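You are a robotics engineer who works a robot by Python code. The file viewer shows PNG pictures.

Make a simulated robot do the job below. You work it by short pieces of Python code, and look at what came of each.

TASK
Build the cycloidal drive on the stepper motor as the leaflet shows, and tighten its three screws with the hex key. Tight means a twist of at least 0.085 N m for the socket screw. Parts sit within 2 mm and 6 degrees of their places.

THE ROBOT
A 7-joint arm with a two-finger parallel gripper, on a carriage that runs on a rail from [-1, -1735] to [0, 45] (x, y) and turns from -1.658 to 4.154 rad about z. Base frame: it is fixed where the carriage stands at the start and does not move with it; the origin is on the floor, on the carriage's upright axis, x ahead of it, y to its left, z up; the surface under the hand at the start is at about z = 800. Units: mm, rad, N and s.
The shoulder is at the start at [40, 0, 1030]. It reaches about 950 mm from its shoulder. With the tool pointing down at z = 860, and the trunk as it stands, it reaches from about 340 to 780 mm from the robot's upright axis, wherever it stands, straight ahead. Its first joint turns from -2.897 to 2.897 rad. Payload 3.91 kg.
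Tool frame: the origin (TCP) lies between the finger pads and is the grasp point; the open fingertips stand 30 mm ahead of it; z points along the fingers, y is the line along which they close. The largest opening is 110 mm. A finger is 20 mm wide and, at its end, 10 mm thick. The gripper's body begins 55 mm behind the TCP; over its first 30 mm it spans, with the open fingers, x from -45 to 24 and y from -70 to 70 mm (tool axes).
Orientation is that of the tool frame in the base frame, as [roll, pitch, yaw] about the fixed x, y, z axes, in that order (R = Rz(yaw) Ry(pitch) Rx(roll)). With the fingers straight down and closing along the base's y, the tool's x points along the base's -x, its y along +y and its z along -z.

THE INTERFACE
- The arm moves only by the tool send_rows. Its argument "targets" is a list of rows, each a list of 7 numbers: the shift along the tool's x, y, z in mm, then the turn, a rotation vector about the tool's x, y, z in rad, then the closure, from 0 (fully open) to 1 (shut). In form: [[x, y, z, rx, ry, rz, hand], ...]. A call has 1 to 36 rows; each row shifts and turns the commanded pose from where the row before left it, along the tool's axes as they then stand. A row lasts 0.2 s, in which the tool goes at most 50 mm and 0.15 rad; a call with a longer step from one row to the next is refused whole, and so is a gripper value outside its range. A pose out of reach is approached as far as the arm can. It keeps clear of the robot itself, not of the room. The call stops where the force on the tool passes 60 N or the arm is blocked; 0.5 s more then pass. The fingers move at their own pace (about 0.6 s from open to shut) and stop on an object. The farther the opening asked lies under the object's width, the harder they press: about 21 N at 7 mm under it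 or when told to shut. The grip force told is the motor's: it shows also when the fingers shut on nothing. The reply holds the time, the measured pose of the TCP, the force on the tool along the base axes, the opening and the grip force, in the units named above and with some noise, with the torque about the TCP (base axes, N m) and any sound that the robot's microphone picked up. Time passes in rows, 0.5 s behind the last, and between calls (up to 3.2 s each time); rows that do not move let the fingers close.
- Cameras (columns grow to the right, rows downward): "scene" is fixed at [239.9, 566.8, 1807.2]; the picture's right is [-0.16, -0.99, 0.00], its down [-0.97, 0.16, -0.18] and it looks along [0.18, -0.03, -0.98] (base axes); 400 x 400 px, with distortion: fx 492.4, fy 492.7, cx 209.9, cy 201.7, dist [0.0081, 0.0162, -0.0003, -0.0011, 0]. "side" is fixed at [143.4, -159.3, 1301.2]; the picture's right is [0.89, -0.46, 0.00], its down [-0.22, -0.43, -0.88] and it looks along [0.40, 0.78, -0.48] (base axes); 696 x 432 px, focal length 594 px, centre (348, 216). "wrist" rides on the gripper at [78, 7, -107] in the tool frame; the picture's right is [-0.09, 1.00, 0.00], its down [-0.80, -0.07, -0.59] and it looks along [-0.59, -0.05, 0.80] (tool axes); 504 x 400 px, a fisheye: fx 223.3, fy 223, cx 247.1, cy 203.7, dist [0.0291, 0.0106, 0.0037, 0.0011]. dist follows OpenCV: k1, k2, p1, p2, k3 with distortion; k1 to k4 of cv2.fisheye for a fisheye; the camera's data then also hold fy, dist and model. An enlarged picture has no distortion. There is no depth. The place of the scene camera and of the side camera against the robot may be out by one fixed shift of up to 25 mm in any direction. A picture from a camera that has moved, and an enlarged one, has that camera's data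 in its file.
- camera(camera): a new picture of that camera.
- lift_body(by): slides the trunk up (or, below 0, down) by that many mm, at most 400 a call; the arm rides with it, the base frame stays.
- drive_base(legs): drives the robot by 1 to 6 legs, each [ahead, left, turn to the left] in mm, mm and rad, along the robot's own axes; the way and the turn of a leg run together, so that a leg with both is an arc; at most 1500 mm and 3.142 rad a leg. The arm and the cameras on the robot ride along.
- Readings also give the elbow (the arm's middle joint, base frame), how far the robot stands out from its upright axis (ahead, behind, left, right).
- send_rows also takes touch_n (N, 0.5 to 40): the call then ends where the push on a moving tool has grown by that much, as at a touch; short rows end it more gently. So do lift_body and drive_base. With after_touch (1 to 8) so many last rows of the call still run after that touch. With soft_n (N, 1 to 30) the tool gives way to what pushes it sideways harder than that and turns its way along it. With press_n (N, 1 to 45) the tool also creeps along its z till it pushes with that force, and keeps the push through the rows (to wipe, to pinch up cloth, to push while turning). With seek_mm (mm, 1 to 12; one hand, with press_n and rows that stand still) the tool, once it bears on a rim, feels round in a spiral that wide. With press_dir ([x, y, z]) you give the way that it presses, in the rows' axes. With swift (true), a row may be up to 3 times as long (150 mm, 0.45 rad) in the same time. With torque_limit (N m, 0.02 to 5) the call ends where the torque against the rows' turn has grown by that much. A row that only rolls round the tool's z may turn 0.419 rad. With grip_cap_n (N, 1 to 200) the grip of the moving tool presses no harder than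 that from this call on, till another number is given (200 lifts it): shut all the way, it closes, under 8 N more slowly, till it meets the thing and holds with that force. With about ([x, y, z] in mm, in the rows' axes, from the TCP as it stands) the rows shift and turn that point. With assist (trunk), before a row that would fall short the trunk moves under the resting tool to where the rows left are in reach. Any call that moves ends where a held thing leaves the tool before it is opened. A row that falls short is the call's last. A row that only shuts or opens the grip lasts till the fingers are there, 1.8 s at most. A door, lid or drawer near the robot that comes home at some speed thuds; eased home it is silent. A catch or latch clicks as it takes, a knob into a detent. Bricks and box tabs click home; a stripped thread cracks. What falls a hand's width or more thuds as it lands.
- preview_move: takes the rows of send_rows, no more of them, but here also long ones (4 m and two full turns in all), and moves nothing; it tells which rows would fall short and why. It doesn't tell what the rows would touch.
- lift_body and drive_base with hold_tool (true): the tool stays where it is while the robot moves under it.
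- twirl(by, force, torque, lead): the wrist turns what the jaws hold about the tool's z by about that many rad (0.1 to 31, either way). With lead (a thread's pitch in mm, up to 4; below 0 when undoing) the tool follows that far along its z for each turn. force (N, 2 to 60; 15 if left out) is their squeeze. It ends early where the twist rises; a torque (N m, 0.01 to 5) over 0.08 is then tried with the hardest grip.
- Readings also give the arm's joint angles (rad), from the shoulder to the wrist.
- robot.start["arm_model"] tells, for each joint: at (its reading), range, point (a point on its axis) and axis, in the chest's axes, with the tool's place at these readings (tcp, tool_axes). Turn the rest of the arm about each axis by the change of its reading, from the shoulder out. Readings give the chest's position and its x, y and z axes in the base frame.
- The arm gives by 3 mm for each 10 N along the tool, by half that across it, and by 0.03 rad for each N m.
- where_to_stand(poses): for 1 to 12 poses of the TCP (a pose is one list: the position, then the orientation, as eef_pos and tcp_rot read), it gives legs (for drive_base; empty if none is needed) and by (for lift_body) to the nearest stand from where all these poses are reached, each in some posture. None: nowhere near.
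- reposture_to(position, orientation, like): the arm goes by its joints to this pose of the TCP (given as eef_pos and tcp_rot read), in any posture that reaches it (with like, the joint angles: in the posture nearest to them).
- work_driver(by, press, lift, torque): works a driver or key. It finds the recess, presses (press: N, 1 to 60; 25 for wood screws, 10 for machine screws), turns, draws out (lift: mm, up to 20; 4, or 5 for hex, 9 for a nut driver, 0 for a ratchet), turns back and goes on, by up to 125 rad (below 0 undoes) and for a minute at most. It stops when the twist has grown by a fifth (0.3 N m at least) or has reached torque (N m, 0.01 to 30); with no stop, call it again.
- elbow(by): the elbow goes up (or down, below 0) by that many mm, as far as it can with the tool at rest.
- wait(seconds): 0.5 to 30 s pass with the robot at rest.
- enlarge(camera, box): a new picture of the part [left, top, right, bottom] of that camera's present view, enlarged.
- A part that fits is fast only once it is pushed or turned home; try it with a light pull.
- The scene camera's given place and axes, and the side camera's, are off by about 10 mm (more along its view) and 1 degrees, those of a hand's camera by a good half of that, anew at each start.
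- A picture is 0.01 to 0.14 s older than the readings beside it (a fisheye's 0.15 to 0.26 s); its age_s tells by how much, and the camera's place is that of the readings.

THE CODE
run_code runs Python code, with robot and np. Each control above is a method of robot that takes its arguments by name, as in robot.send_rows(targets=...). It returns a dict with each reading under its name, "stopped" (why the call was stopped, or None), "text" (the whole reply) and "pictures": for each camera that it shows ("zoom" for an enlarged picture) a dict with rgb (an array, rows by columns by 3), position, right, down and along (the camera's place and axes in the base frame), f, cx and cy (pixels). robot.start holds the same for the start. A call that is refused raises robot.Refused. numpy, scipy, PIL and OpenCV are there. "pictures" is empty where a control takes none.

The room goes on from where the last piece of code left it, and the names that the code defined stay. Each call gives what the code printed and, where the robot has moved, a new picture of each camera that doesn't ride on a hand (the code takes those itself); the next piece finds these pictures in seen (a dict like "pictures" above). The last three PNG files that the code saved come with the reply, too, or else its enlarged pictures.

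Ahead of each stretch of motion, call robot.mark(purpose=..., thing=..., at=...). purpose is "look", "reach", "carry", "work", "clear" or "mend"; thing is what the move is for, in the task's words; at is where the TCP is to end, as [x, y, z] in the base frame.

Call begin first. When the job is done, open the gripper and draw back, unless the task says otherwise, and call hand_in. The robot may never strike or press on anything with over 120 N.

Request:
begin()

```text
The code runs in /workdir/runs/start0.
time: 0.0
eef_pos: [363.5, 332.5, 1108.6]
tcp_rot: [-3.14, 0.0, 3.141]
ft_force: [0.2, 0.2, 0.9]
moment: [0.02, 0.04, -0.04]
width: 110.1
grasp_force: 0.0
joint angles: [-0.267, 0.232, 0.627, 1.71, -0.141, 1.244, 0.927]
elbow: [148.0, 50.0, 1392.2]
trunk travel left (down, up): [-475.0, 115.0]
robot x, y, heading: [-1.5, 1.9, 0.004]
stands out: [418.0, 209.0, 401.0, 1945.0]
chest position: [0.3, -0.3, 1029.6]
chest axes: [[1.0, 0.0, 0.0], [0.0, 1.0, 0.0], [0.0, 0.0, 1.0]]
at 0 s; pictures: scene, side
```

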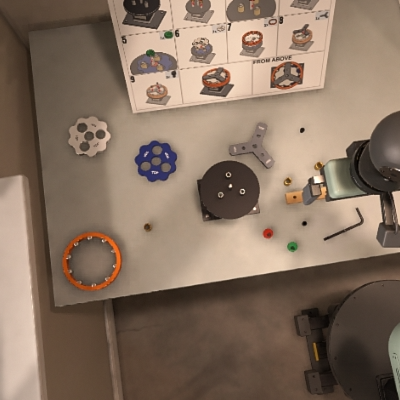

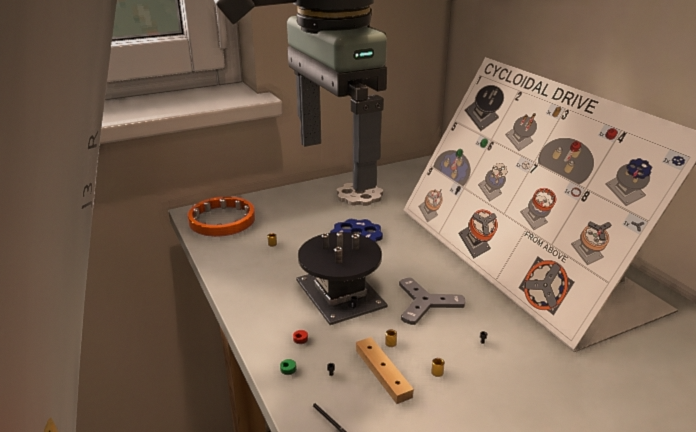

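```python
from PIL import Image
import json
print(robot.start.keys())
print(robot.start['arm_model'])
def sv(p,name):
    Image.fromarray(np.asarray(p['rgb']).astype('uint8')).save(name)
r=robot.enlarge(camera='side',box=[400,50,696,350]); print(r['text']); z=r['pictures']['zoom']; print({k:v for k,v in z.items() if k!='rgb'}, z['rgb'].shape); sv(z,'leaf.png')
r=robot.enlarge(camera='scene',box=[100,0,340,120]); z=r['pictures']['zoom']; sv(z,'leaf2.png')
r=robot.camera(camera='wrist'); z=r['pictures']['wrist']; sv(z,'w.png');print({k:v for k,v in z.items() if k!='rgb'})
```

```text
dict_keys(['stopped', 'text', 'time', 'eef_pos', 'tcp_rot', 'ft_force', 'moment', 'width', 'grasp_force', 'joint angles', 'elbow', 'trunk travel left (down, up)', 'robot x, y, heading', 'stands out', 'chest position', 'chest axes', 'pictures', 'arm_model'])
{'at': [-0.26738, 0.23126, 0.62605, 1.71042, -0.14207, 1.24477, 0.92642], 'range': [[-2.86234, 2.86234], [-1.46608, 2.05949], [-2.56563, 2.56563], [0.03491, 2.56563], [-2.86234, 2.86234], [-2.00713, 2.00713], [-3.00197, 3.00197]], 'point': [[40.0, 0.0, -160.0], [40.0, 0.0, 0.0], [65.2, 6.9, 111.0], [146.9, 52.2, 362.9], [224.0, 145.9, 361.5], [363.3, 331.3, 283.3], [363.4, 331.3, 213.3]], 'axis': [[0.0, 0.0, -1.0], [-0.2642, 0.9645, 0.0], [0.2211, 0.0606, 0.9734], [-0.7641, 0.6309, 0.1343], [0.5693, 0.7575, -0.3195], [-0.7994, 0.6008, 0.0001], [0.0004, 0.0008, -1.0]], 'slides': [False, False, False, False, False, False, False], 'tcp': [363.4, 331.4, 78.3], 'tool_axes': [[-1.0, 0.0001, -0.0004], [0.0001, 1.0, 0.0008], [0.0004, 0.0008, -1.0]]}
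1.44 times; it has an f, cx and cy of its own
{'position': array([ 143.4, -159.3, 1301.2]), 'right': array([ 0.8894, -0.4571,  0.    ]), 'down': array([-0.2195, -0.427 , -0.8772]), 'along': array([ 0.401 ,  0.7802, -0.4801]), 'f': 854.6, 'cx': 194.9, 'cy': 239.0, 'age_s': 0.024} (432, 696, 3)
{'position': array([ 286. ,  337.9, 1214.3]), 'right': array([0.0871, 0.9962, 0.0024]), 'down': array([ 0.801 , -0.0715,  0.5943]), 'along': array([ 0.5922, -0.0499, -0.8043]), 'f': 223.3, 'cx': 247.1, 'cy': 203.7, 'fy': 223.0, 'dist': array([0.0291, 0.0106, 0.0037, 0.0011]), 'model': 'fisheye', 'age_s': 0.195}
at 0 s; pictures: leaf.png, leaf2.png, w.png
```

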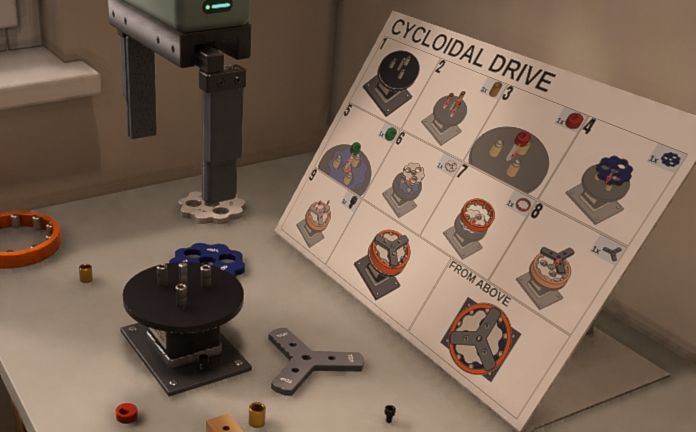

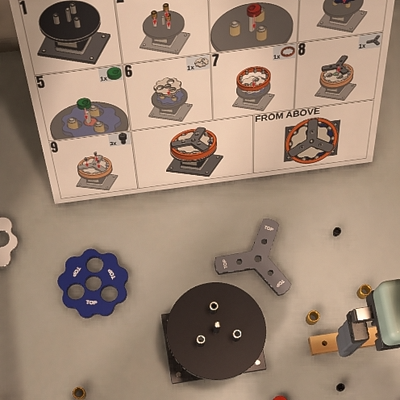

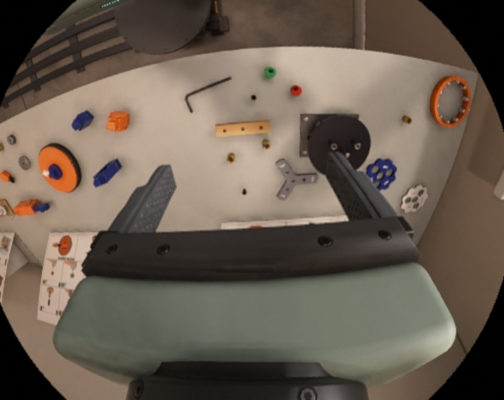

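```python
def zoom(cam,box,name=None):
    r=robot.enlarge(camera=cam,box=[float(b) if False else int(b) for b in box]); z=r['pictures']['zoom']
    if name: sv(z,name)
    return z
zoom('side',[455,70,571,150],'a.png')
zoom('side',[530,100,696,205],'b.png')
zoom('side',[410,140,526,225],'c.png')
```

```text
at 0 s; pictures: a.png, b.png, c.png
```

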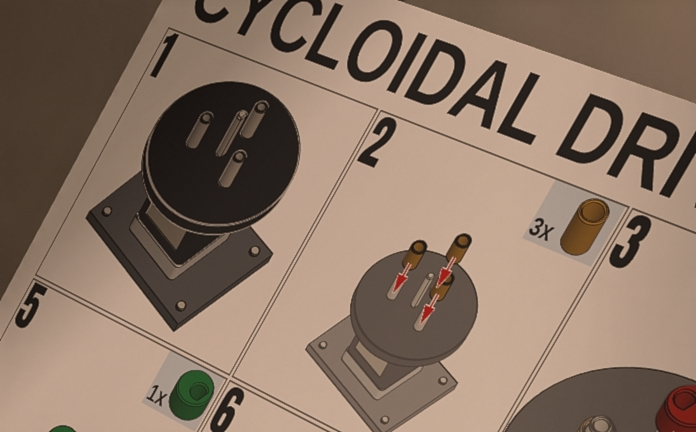

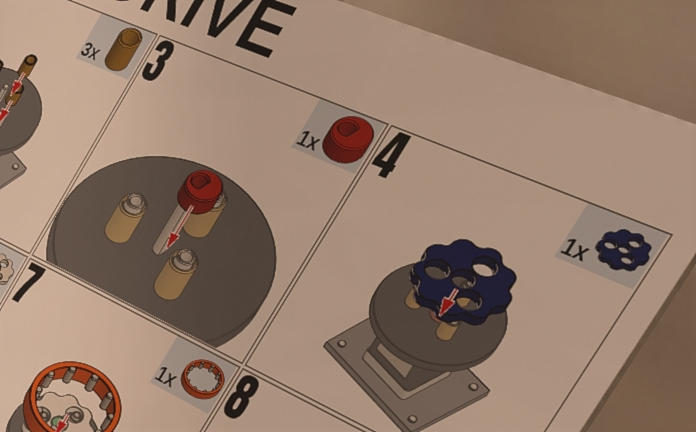

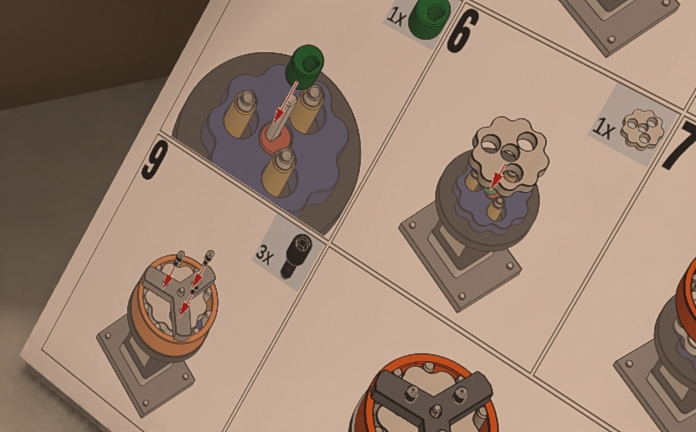

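```python
zoom('side',[510,175,655,270],'a.png')
zoom('side',[445,200,605,325],'b.png')
zoom('scene',[262,50,322,110],'c.png')
```

```text
at 0 s; pictures: a.png, b.png, c.png
```

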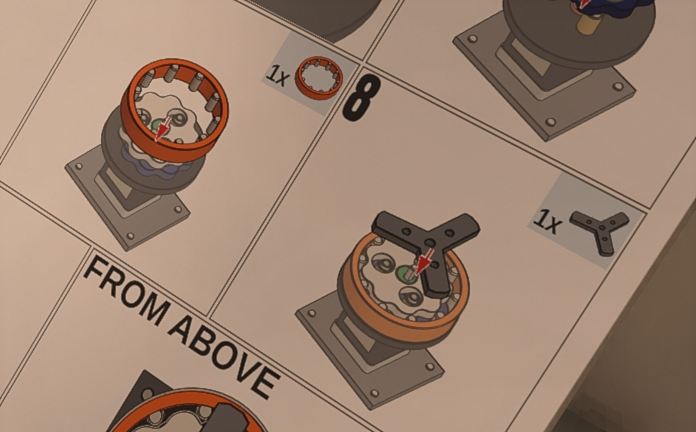

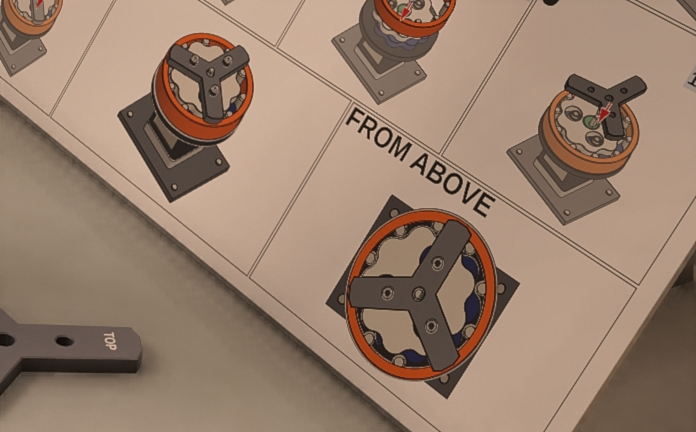

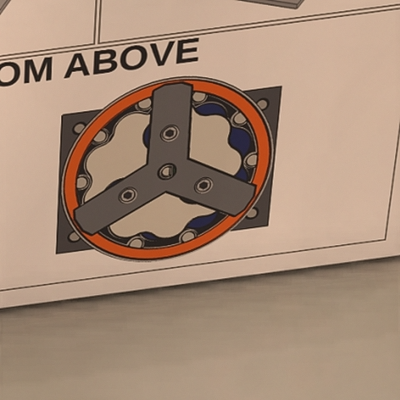

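```python
zoom('scene',[196,156,263,223],'a.png')
zoom('side',[285,220,401,325],'b.png')
zoom('side',[270,315,456,410],'c.png')
```

```text
at 0 s; pictures: a.png, b.png, c.png
```

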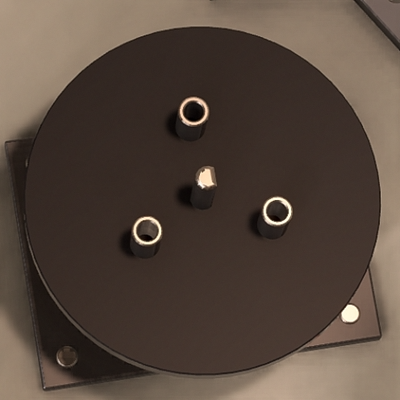

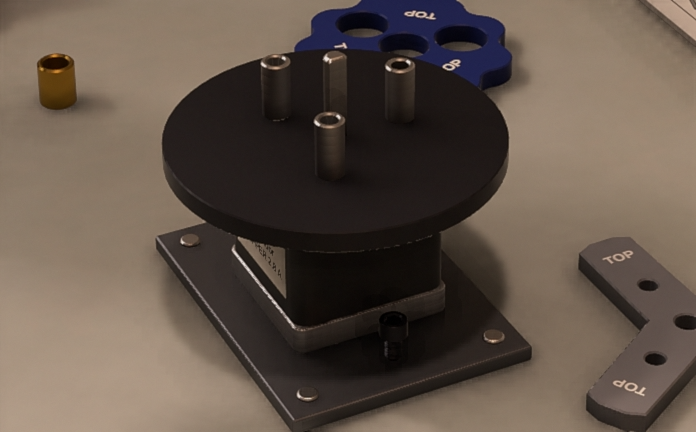

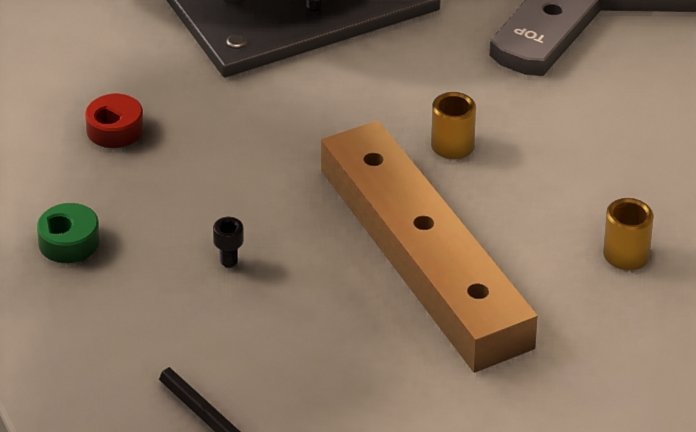

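```python
zoom('scene',[250,195,317,262],'a.png')
zoom('scene',[60,105,190,195],'b.png')
zoom('scene',[270,150,370,250],'c.png')
```

```text
at 0 s; pictures: a.png, b.png, c.png
```

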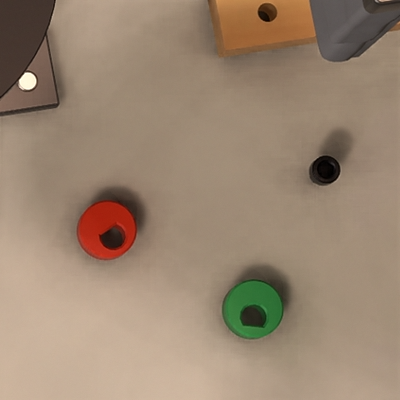

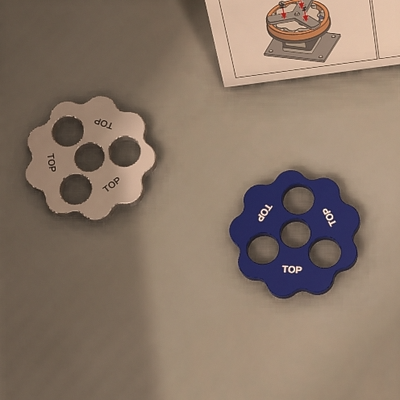

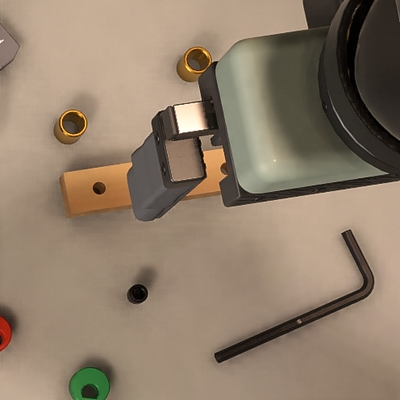

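```python
for k,p in robot.start['pictures'].items(): print(k,{a:b for a,b in p.items() if a!='rgb'})
zoom('side',[320,275,396,325],'a.png')
zoom('wrist',[270,100,354,180],'b.png')
zoom('wrist',[175,60,275,140],'c.png')
```

```text
scene {'position': array([ 239.9,  566.8, 1807.2]), 'right': array([-0.1633, -0.9866,  0.    ]), 'down': array([-0.9702,  0.1606, -0.1816]), 'along': array([ 0.1792, -0.0297, -0.9834]), 'f': 492.4, 'cx': 209.9, 'cy': 201.7, 'fy': 492.7, 'dist': array([ 0.0081,  0.0162, -0.0003, -0.0011,  0.    ]), 'model': 'radial', 'age_s': 0.044}
wrist {'position': array([ 286. ,  337.9, 1214.3]), 'right': array([0.0871, 0.9962, 0.0024]), 'down': array([ 0.801 , -0.0715,  0.5943]), 'along': array([ 0.5922, -0.0499, -0.8043]), 'f': 223.3, 'cx': 247.1, 'cy': 203.7, 'fy': 223.0, 'dist': array([0.0291, 0.0106, 0.0037, 0.0011]), 'model': 'fisheye', 'age_s': 0.195}
side {'position': array([ 143.4, -159.3, 1301.2]), 'right': array([ 0.8894, -0.4571,  0.    ]), 'down': array([-0.2195, -0.427 , -0.8772]), 'along': array([ 0.401 ,  0.7802, -0.4801]), 'f': 593.5, 'cx': 348.0, 'cy': 216.0, 'age_s': 0.024}
at 0 s; pictures: a.png, b.png, c.png
```

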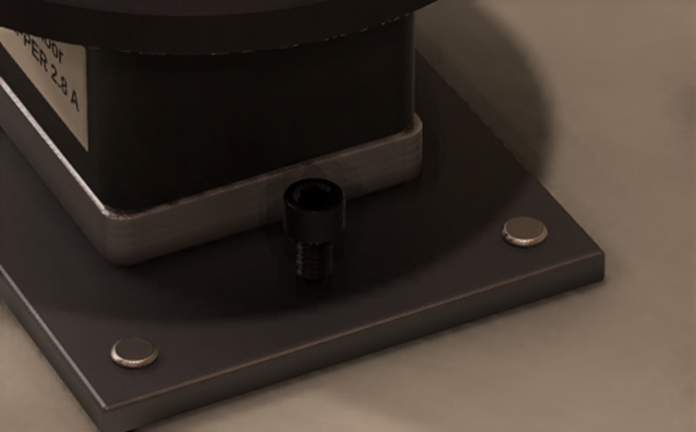

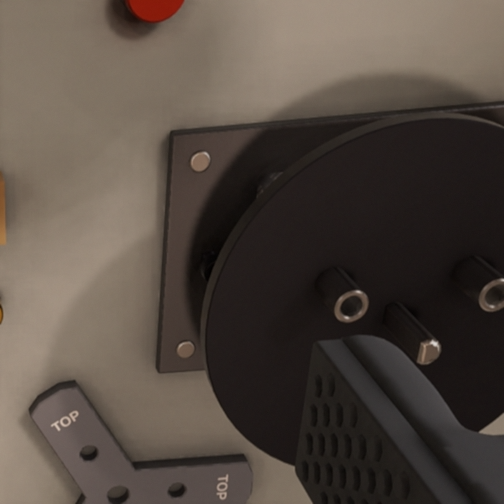

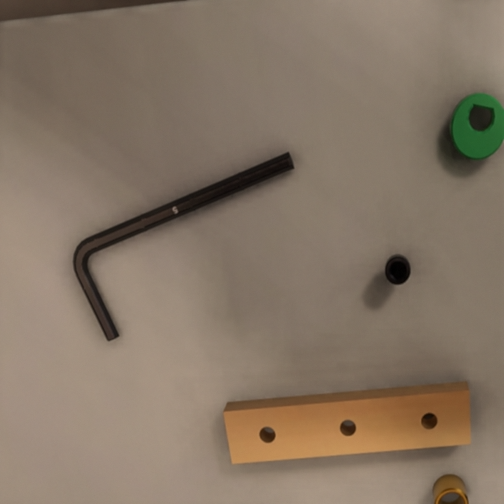

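```python
import cv2, copy
from scipy.spatial.transform import Rotation as Rot
from scipy.optimize import least_squares
from PIL import ImageDraw
np.set_printoptions(precision=2,suppress=True,linewidth=160)
def camR(c):
    M=np.array([c['right'],c['down'],c['along']],float).T
    U,_,Vt=np.linalg.svd(M); return U@Vt
def proj(c,P):
    P=np.atleast_2d(np.asarray(P,float)); X=(P-c['position'])@camR(c)
    fx=c['f']; fy=c.get('fy',fx); m=c.get('model')
    if m=='fisheye':
        r=np.hypot(X[:,0],X[:,1]); th=np.arctan2(r,X[:,2]); k=c['dist']
        td=th*(1+k[0]*th**2+k[1]*th**4+k[2]*th**6+k[3]*th**8)
        x=X[:,0]/r*td; y=X[:,1]/r*td
    else:
        x=X[:,0]/X[:,2]; y=X[:,1]/X[:,2]
        if m=='radial':
            k1,k2,p1,p2,k3=c['dist']; r2=x*x+y*y; s=1+k1*r2+k2*r2**2+k3*r2**3
            x,y=x*s+2*p1*x*y+p2*(r2+2*x*x), y*s+p1*(r2+2*y*y)+2*p2*x*y
    return np.stack([fx*x+c['cx'],fy*y+c['cy']],1)
def ray(c,uv):
    uv=np.atleast_2d(np.asarray(uv,float)); fx=c['f']; fy=c.get('fy',fx); m=c.get('model')
    x=(uv[:,0]-c['cx'])/fx; y=(uv[:,1]-c['cy'])/fy
    if m=='fisheye':
        td=np.hypot(x,y)+1e-12; th=td.copy(); k=c['dist']
        for _ in range(30): th=td/(1+k[0]*th**2+k[1]*th**4+k[2]*th**6+k[3]*th**8)
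        d=np.stack([x/td*np.sin(th),y/td*np.sin(th),np.cos(th)],1)
    else:
        if m=='radial':
            K=np.array([[fx,0,c['cx']],[0,fy,c['cy']],[0,0,1]]); q=cv2.undistortPoints(uv.reshape(-1,1,2),K,np.array(c['dist'])).reshape(-1,2); x,y=q.T
        d=np.stack([x,y,np.ones_like(x)],1); d/=np.linalg.norm(d,axis=1)[:,None]
    return d@camR(c).T
def onz(c,uv,z):
    d=ray(c,uv); t=(z-c['position'][2])/d[:,2]; return np.squeeze(c['position']+d*t[:,None])
def tri(obs):
    A=np.zeros((3,3)); b=np.zeros(3)
    for c,uv in obs:
        d=ray(c,uv)[0]; M=np.eye(3)-np.outer(d,d); A+=M; b+=M@c['position']
    P=np.linalg.solve(A,b)
    return P,[np.linalg.norm(np.cross(ray(c,uv)[0],P-c['position'])) for c,uv in obs]
P0=robot.start['pictures']; SC,SD,W0=P0['scene'],P0['side'],P0['wrist']
pts={'red':((268,233),(300,334),(296,91)),'green':((292,246),(288,364),(270,73)),'scr1':((304.5,223.5),(331,365),(253.5,97.5)),'scr2':((302.5,130),(483,334),(244.5,191.5)),
'slA':((287.5,181),(391,332),(266.5,144)),'slB':((318.5,166),(438,361),(231,158)),'slC':((147,227),(272,236),(407,120)),'shaft':((230.5,186),(341,233),(347,155))}
for k,v in pts.items():
    print(k,tri([(SC,v[0]),(SD,v[1])]),tri([(SD,v[1]),(W0,v[2])]))
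z=zoom('wrist',[270,100,354,180]); print({a:b for a,b in z.items() if a!='rgb'})
z=zoom('scene',[196,156,263,223]); print({a:b for a,b in z.items() if a!='rgb'})
```

```text
red (array([355.08, 422.83, 782.33]), [np.float64(14.38936509598729), np.float64(14.389365095987268)]) (array([359.32, 422.55, 783.05]), [np.float64(10.1816459722348), np.float64(10.181645972229678)])
green (array([320.05, 378.55, 780.9 ]), [np.float64(14.14489519352624), np.float64(14.144895193526178)]) (array([322.89, 374.91, 785.33]), [np.float64(10.107103190126022), np.float64(10.107103190120897)])
scr1 (array([362.19, 344.18, 789.17]), [np.float64(15.171100776723325), np.float64(15.17110077672323)]) (array([366.44, 341.68, 791.22]), [np.float64(10.119594527854312), np.float64(10.119594527849818)])
scr2 (array([563.29, 305.  , 788.74]), [np.float64(15.95917622703492), np.float64(15.959176227034833)]) (array([577.08, 306.66, 782.74]), [np.float64(7.485490721759631), np.float64(7.485490721759281)])
slA (array([457.04, 360.99, 791.67]), [np.float64(15.696042207738923), np.float64(15.696042207738923)]) (array([463.95, 361.32, 788.96]), [np.float64(10.290795923493201), np.float64(10.290795923490471)])
slB (array([479.35, 288.12, 791.13]), [np.float64(16.821161870559635), np.float64(16.821161870559525)]) (array([487.77, 286.08, 789.67]), [np.float64(9.253858126902273), np.float64(9.2538581269002)])
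slC (array([408.94, 670.37, 788.81]), [np.float64(15.262925553542232), np.float64(15.262925553542274)]) (array([415.54, 682.33, 783.43]), [np.float64(12.708961205572747), np.float64(12.708961205564712)])
shaft (array([448.51, 489.17, 877.4 ]), [np.float64(15.783989274255202), np.float64(15.783989274255022)]) (array([460.8 , 501.8 , 867.72]), [np.float64(10.608225521018843), np.float64(10.60822552101423)])
{'position': array([ 286. ,  337.9, 1214.3]), 'right': array([0.09, 1.  , 0.  ]), 'down': array([ 0.8 , -0.07,  0.59]), 'along': array([ 0.59, -0.05, -0.8 ]), 'f': 1118.9, 'cx': -115.8, 'cy': 612.7, 'age_s': 0.195}
{'position': array([ 239.9,  566.8, 1807.2]), 'right': array([-0.16, -0.99,  0.  ]), 'down': array([-0.97,  0.16, -0.18]), 'along': array([ 0.18, -0.03, -0.98]), 'f': 2937.3, 'cx': 83.0, 'cy': 272.6, 'age_s': 0.044}
at 0 s; pictures: 020_zoom.png, 021_zoom.png
```

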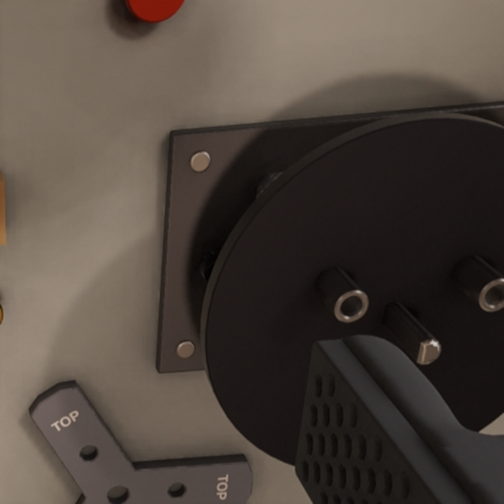

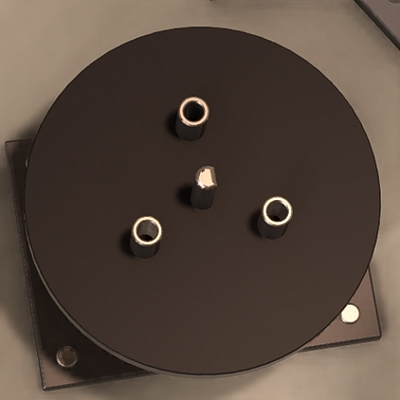

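```python
import time,os,pickle
print(os.getcwd())
def mosaic(cam,box,step):
    l,t,r,b=box; tiles=[]
    sx,sy=step
    nx=int(np.ceil((r-l-sx)/(sx*0.85)))+1; ny=int(np.ceil((b-t-sy)/(sy*0.85)))+1
    for y in np.linspace(t,b-sy,max(ny,1)):
        for x in np.linspace(l,r-sx,max(nx,1)):
            tiles.append(zoom(cam,[x,y,x+sx,y+sy]))
    return tiles
def stitch(tiles,f):
    x0=min(-t['cx']/t['f'] for t in tiles)*f; x1=max((t['rgb'].shape[1]-t['cx'])/t['f'] for t in tiles)*f
    y0=min(-t['cy']/t['f'] for t in tiles)*f; y1=max((t['rgb'].shape[0]-t['cy'])/t['f'] for t in tiles)*f
    W,H=int(x1-x0),int(y1-y0); acc=np.zeros((H,W,3),np.float32); ws=np.zeros((H,W),np.float32)
    for t in tiles:
        s=f/t['f']; M=np.array([[s,0,-x0-s*t['cx']],[0,s,-y0-s*t['cy']]])
        h,w=t['rgb'].shape[:2]; wt=np.outer(np.minimum(np.arange(h),np.arange(h)[::-1]),np.minimum(np.arange(w),np.arange(w)[::-1])).astype(np.float32)
        wi=cv2.warpAffine(wt,M,(W,H)); acc+=cv2.warpAffine(t['rgb'].astype(np.float32),M,(W,H),flags=cv2.INTER_CUBIC,borderMode=cv2.BORDER_REPLICATE)*wi[...,None]; ws+=wi
    c={k:v for k,v in tiles[0].items()}; c['rgb']=np.clip(acc/np.maximum(ws,1e-6)[...,None],0,255).astype(np.uint8); c['f']=f; c['cx']=-x0; c['cy']=-y0
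    return c
t0=time.time()
ts=mosaic('scene',[50,100,400,310],(66,66)); print(len(ts),time.time()-t0,[round(t['f']) for t in ts[:8]])
MS=stitch(ts,2954.0); print(MS['rgb'].shape); sv(MS,'MS.png')
```

```text
/workdir/runs/start0
28 16.08823561668396 [2986, 2990, 2986, 2983, 2983, 2986, 2986, 2986]
(1259, 2097, 3)
at 0 s; pictures: none, as the robot has not moved
```

```python
ts=mosaic('side',[160,160,560,432],(116,72)); print(len(ts),[round(t['f']) for t in ts[:8]])
MD=stitch(ts,3561.0); print(MD['rgb'].shape); sv(MD,'MD.png')
ts=mosaic('wrist',[170,55,490,235],(66,66)); print(len(ts),[round(t['f']) for t in ts])
MW0=stitch(ts,1340.0); print(MW0['rgb'].shape); sv(MW0,'MW0.png')
```

```text
20 [3561, 3561, 3561, 3561, 3561, 3561, 3561, 3561]
(1632, 2400, 3)
24 [1208, 1284, 1174, 1019, 741, 303, 1416, 1485, 1386, 1163, 852, 266, 1570, 1626, 1522, 1265, 949, 634, 1620, 1676, 1578, 1337, 1019, 691]
(3345, 3468, 3)
at 0 s; pictures: none, as the robot has not moved
```

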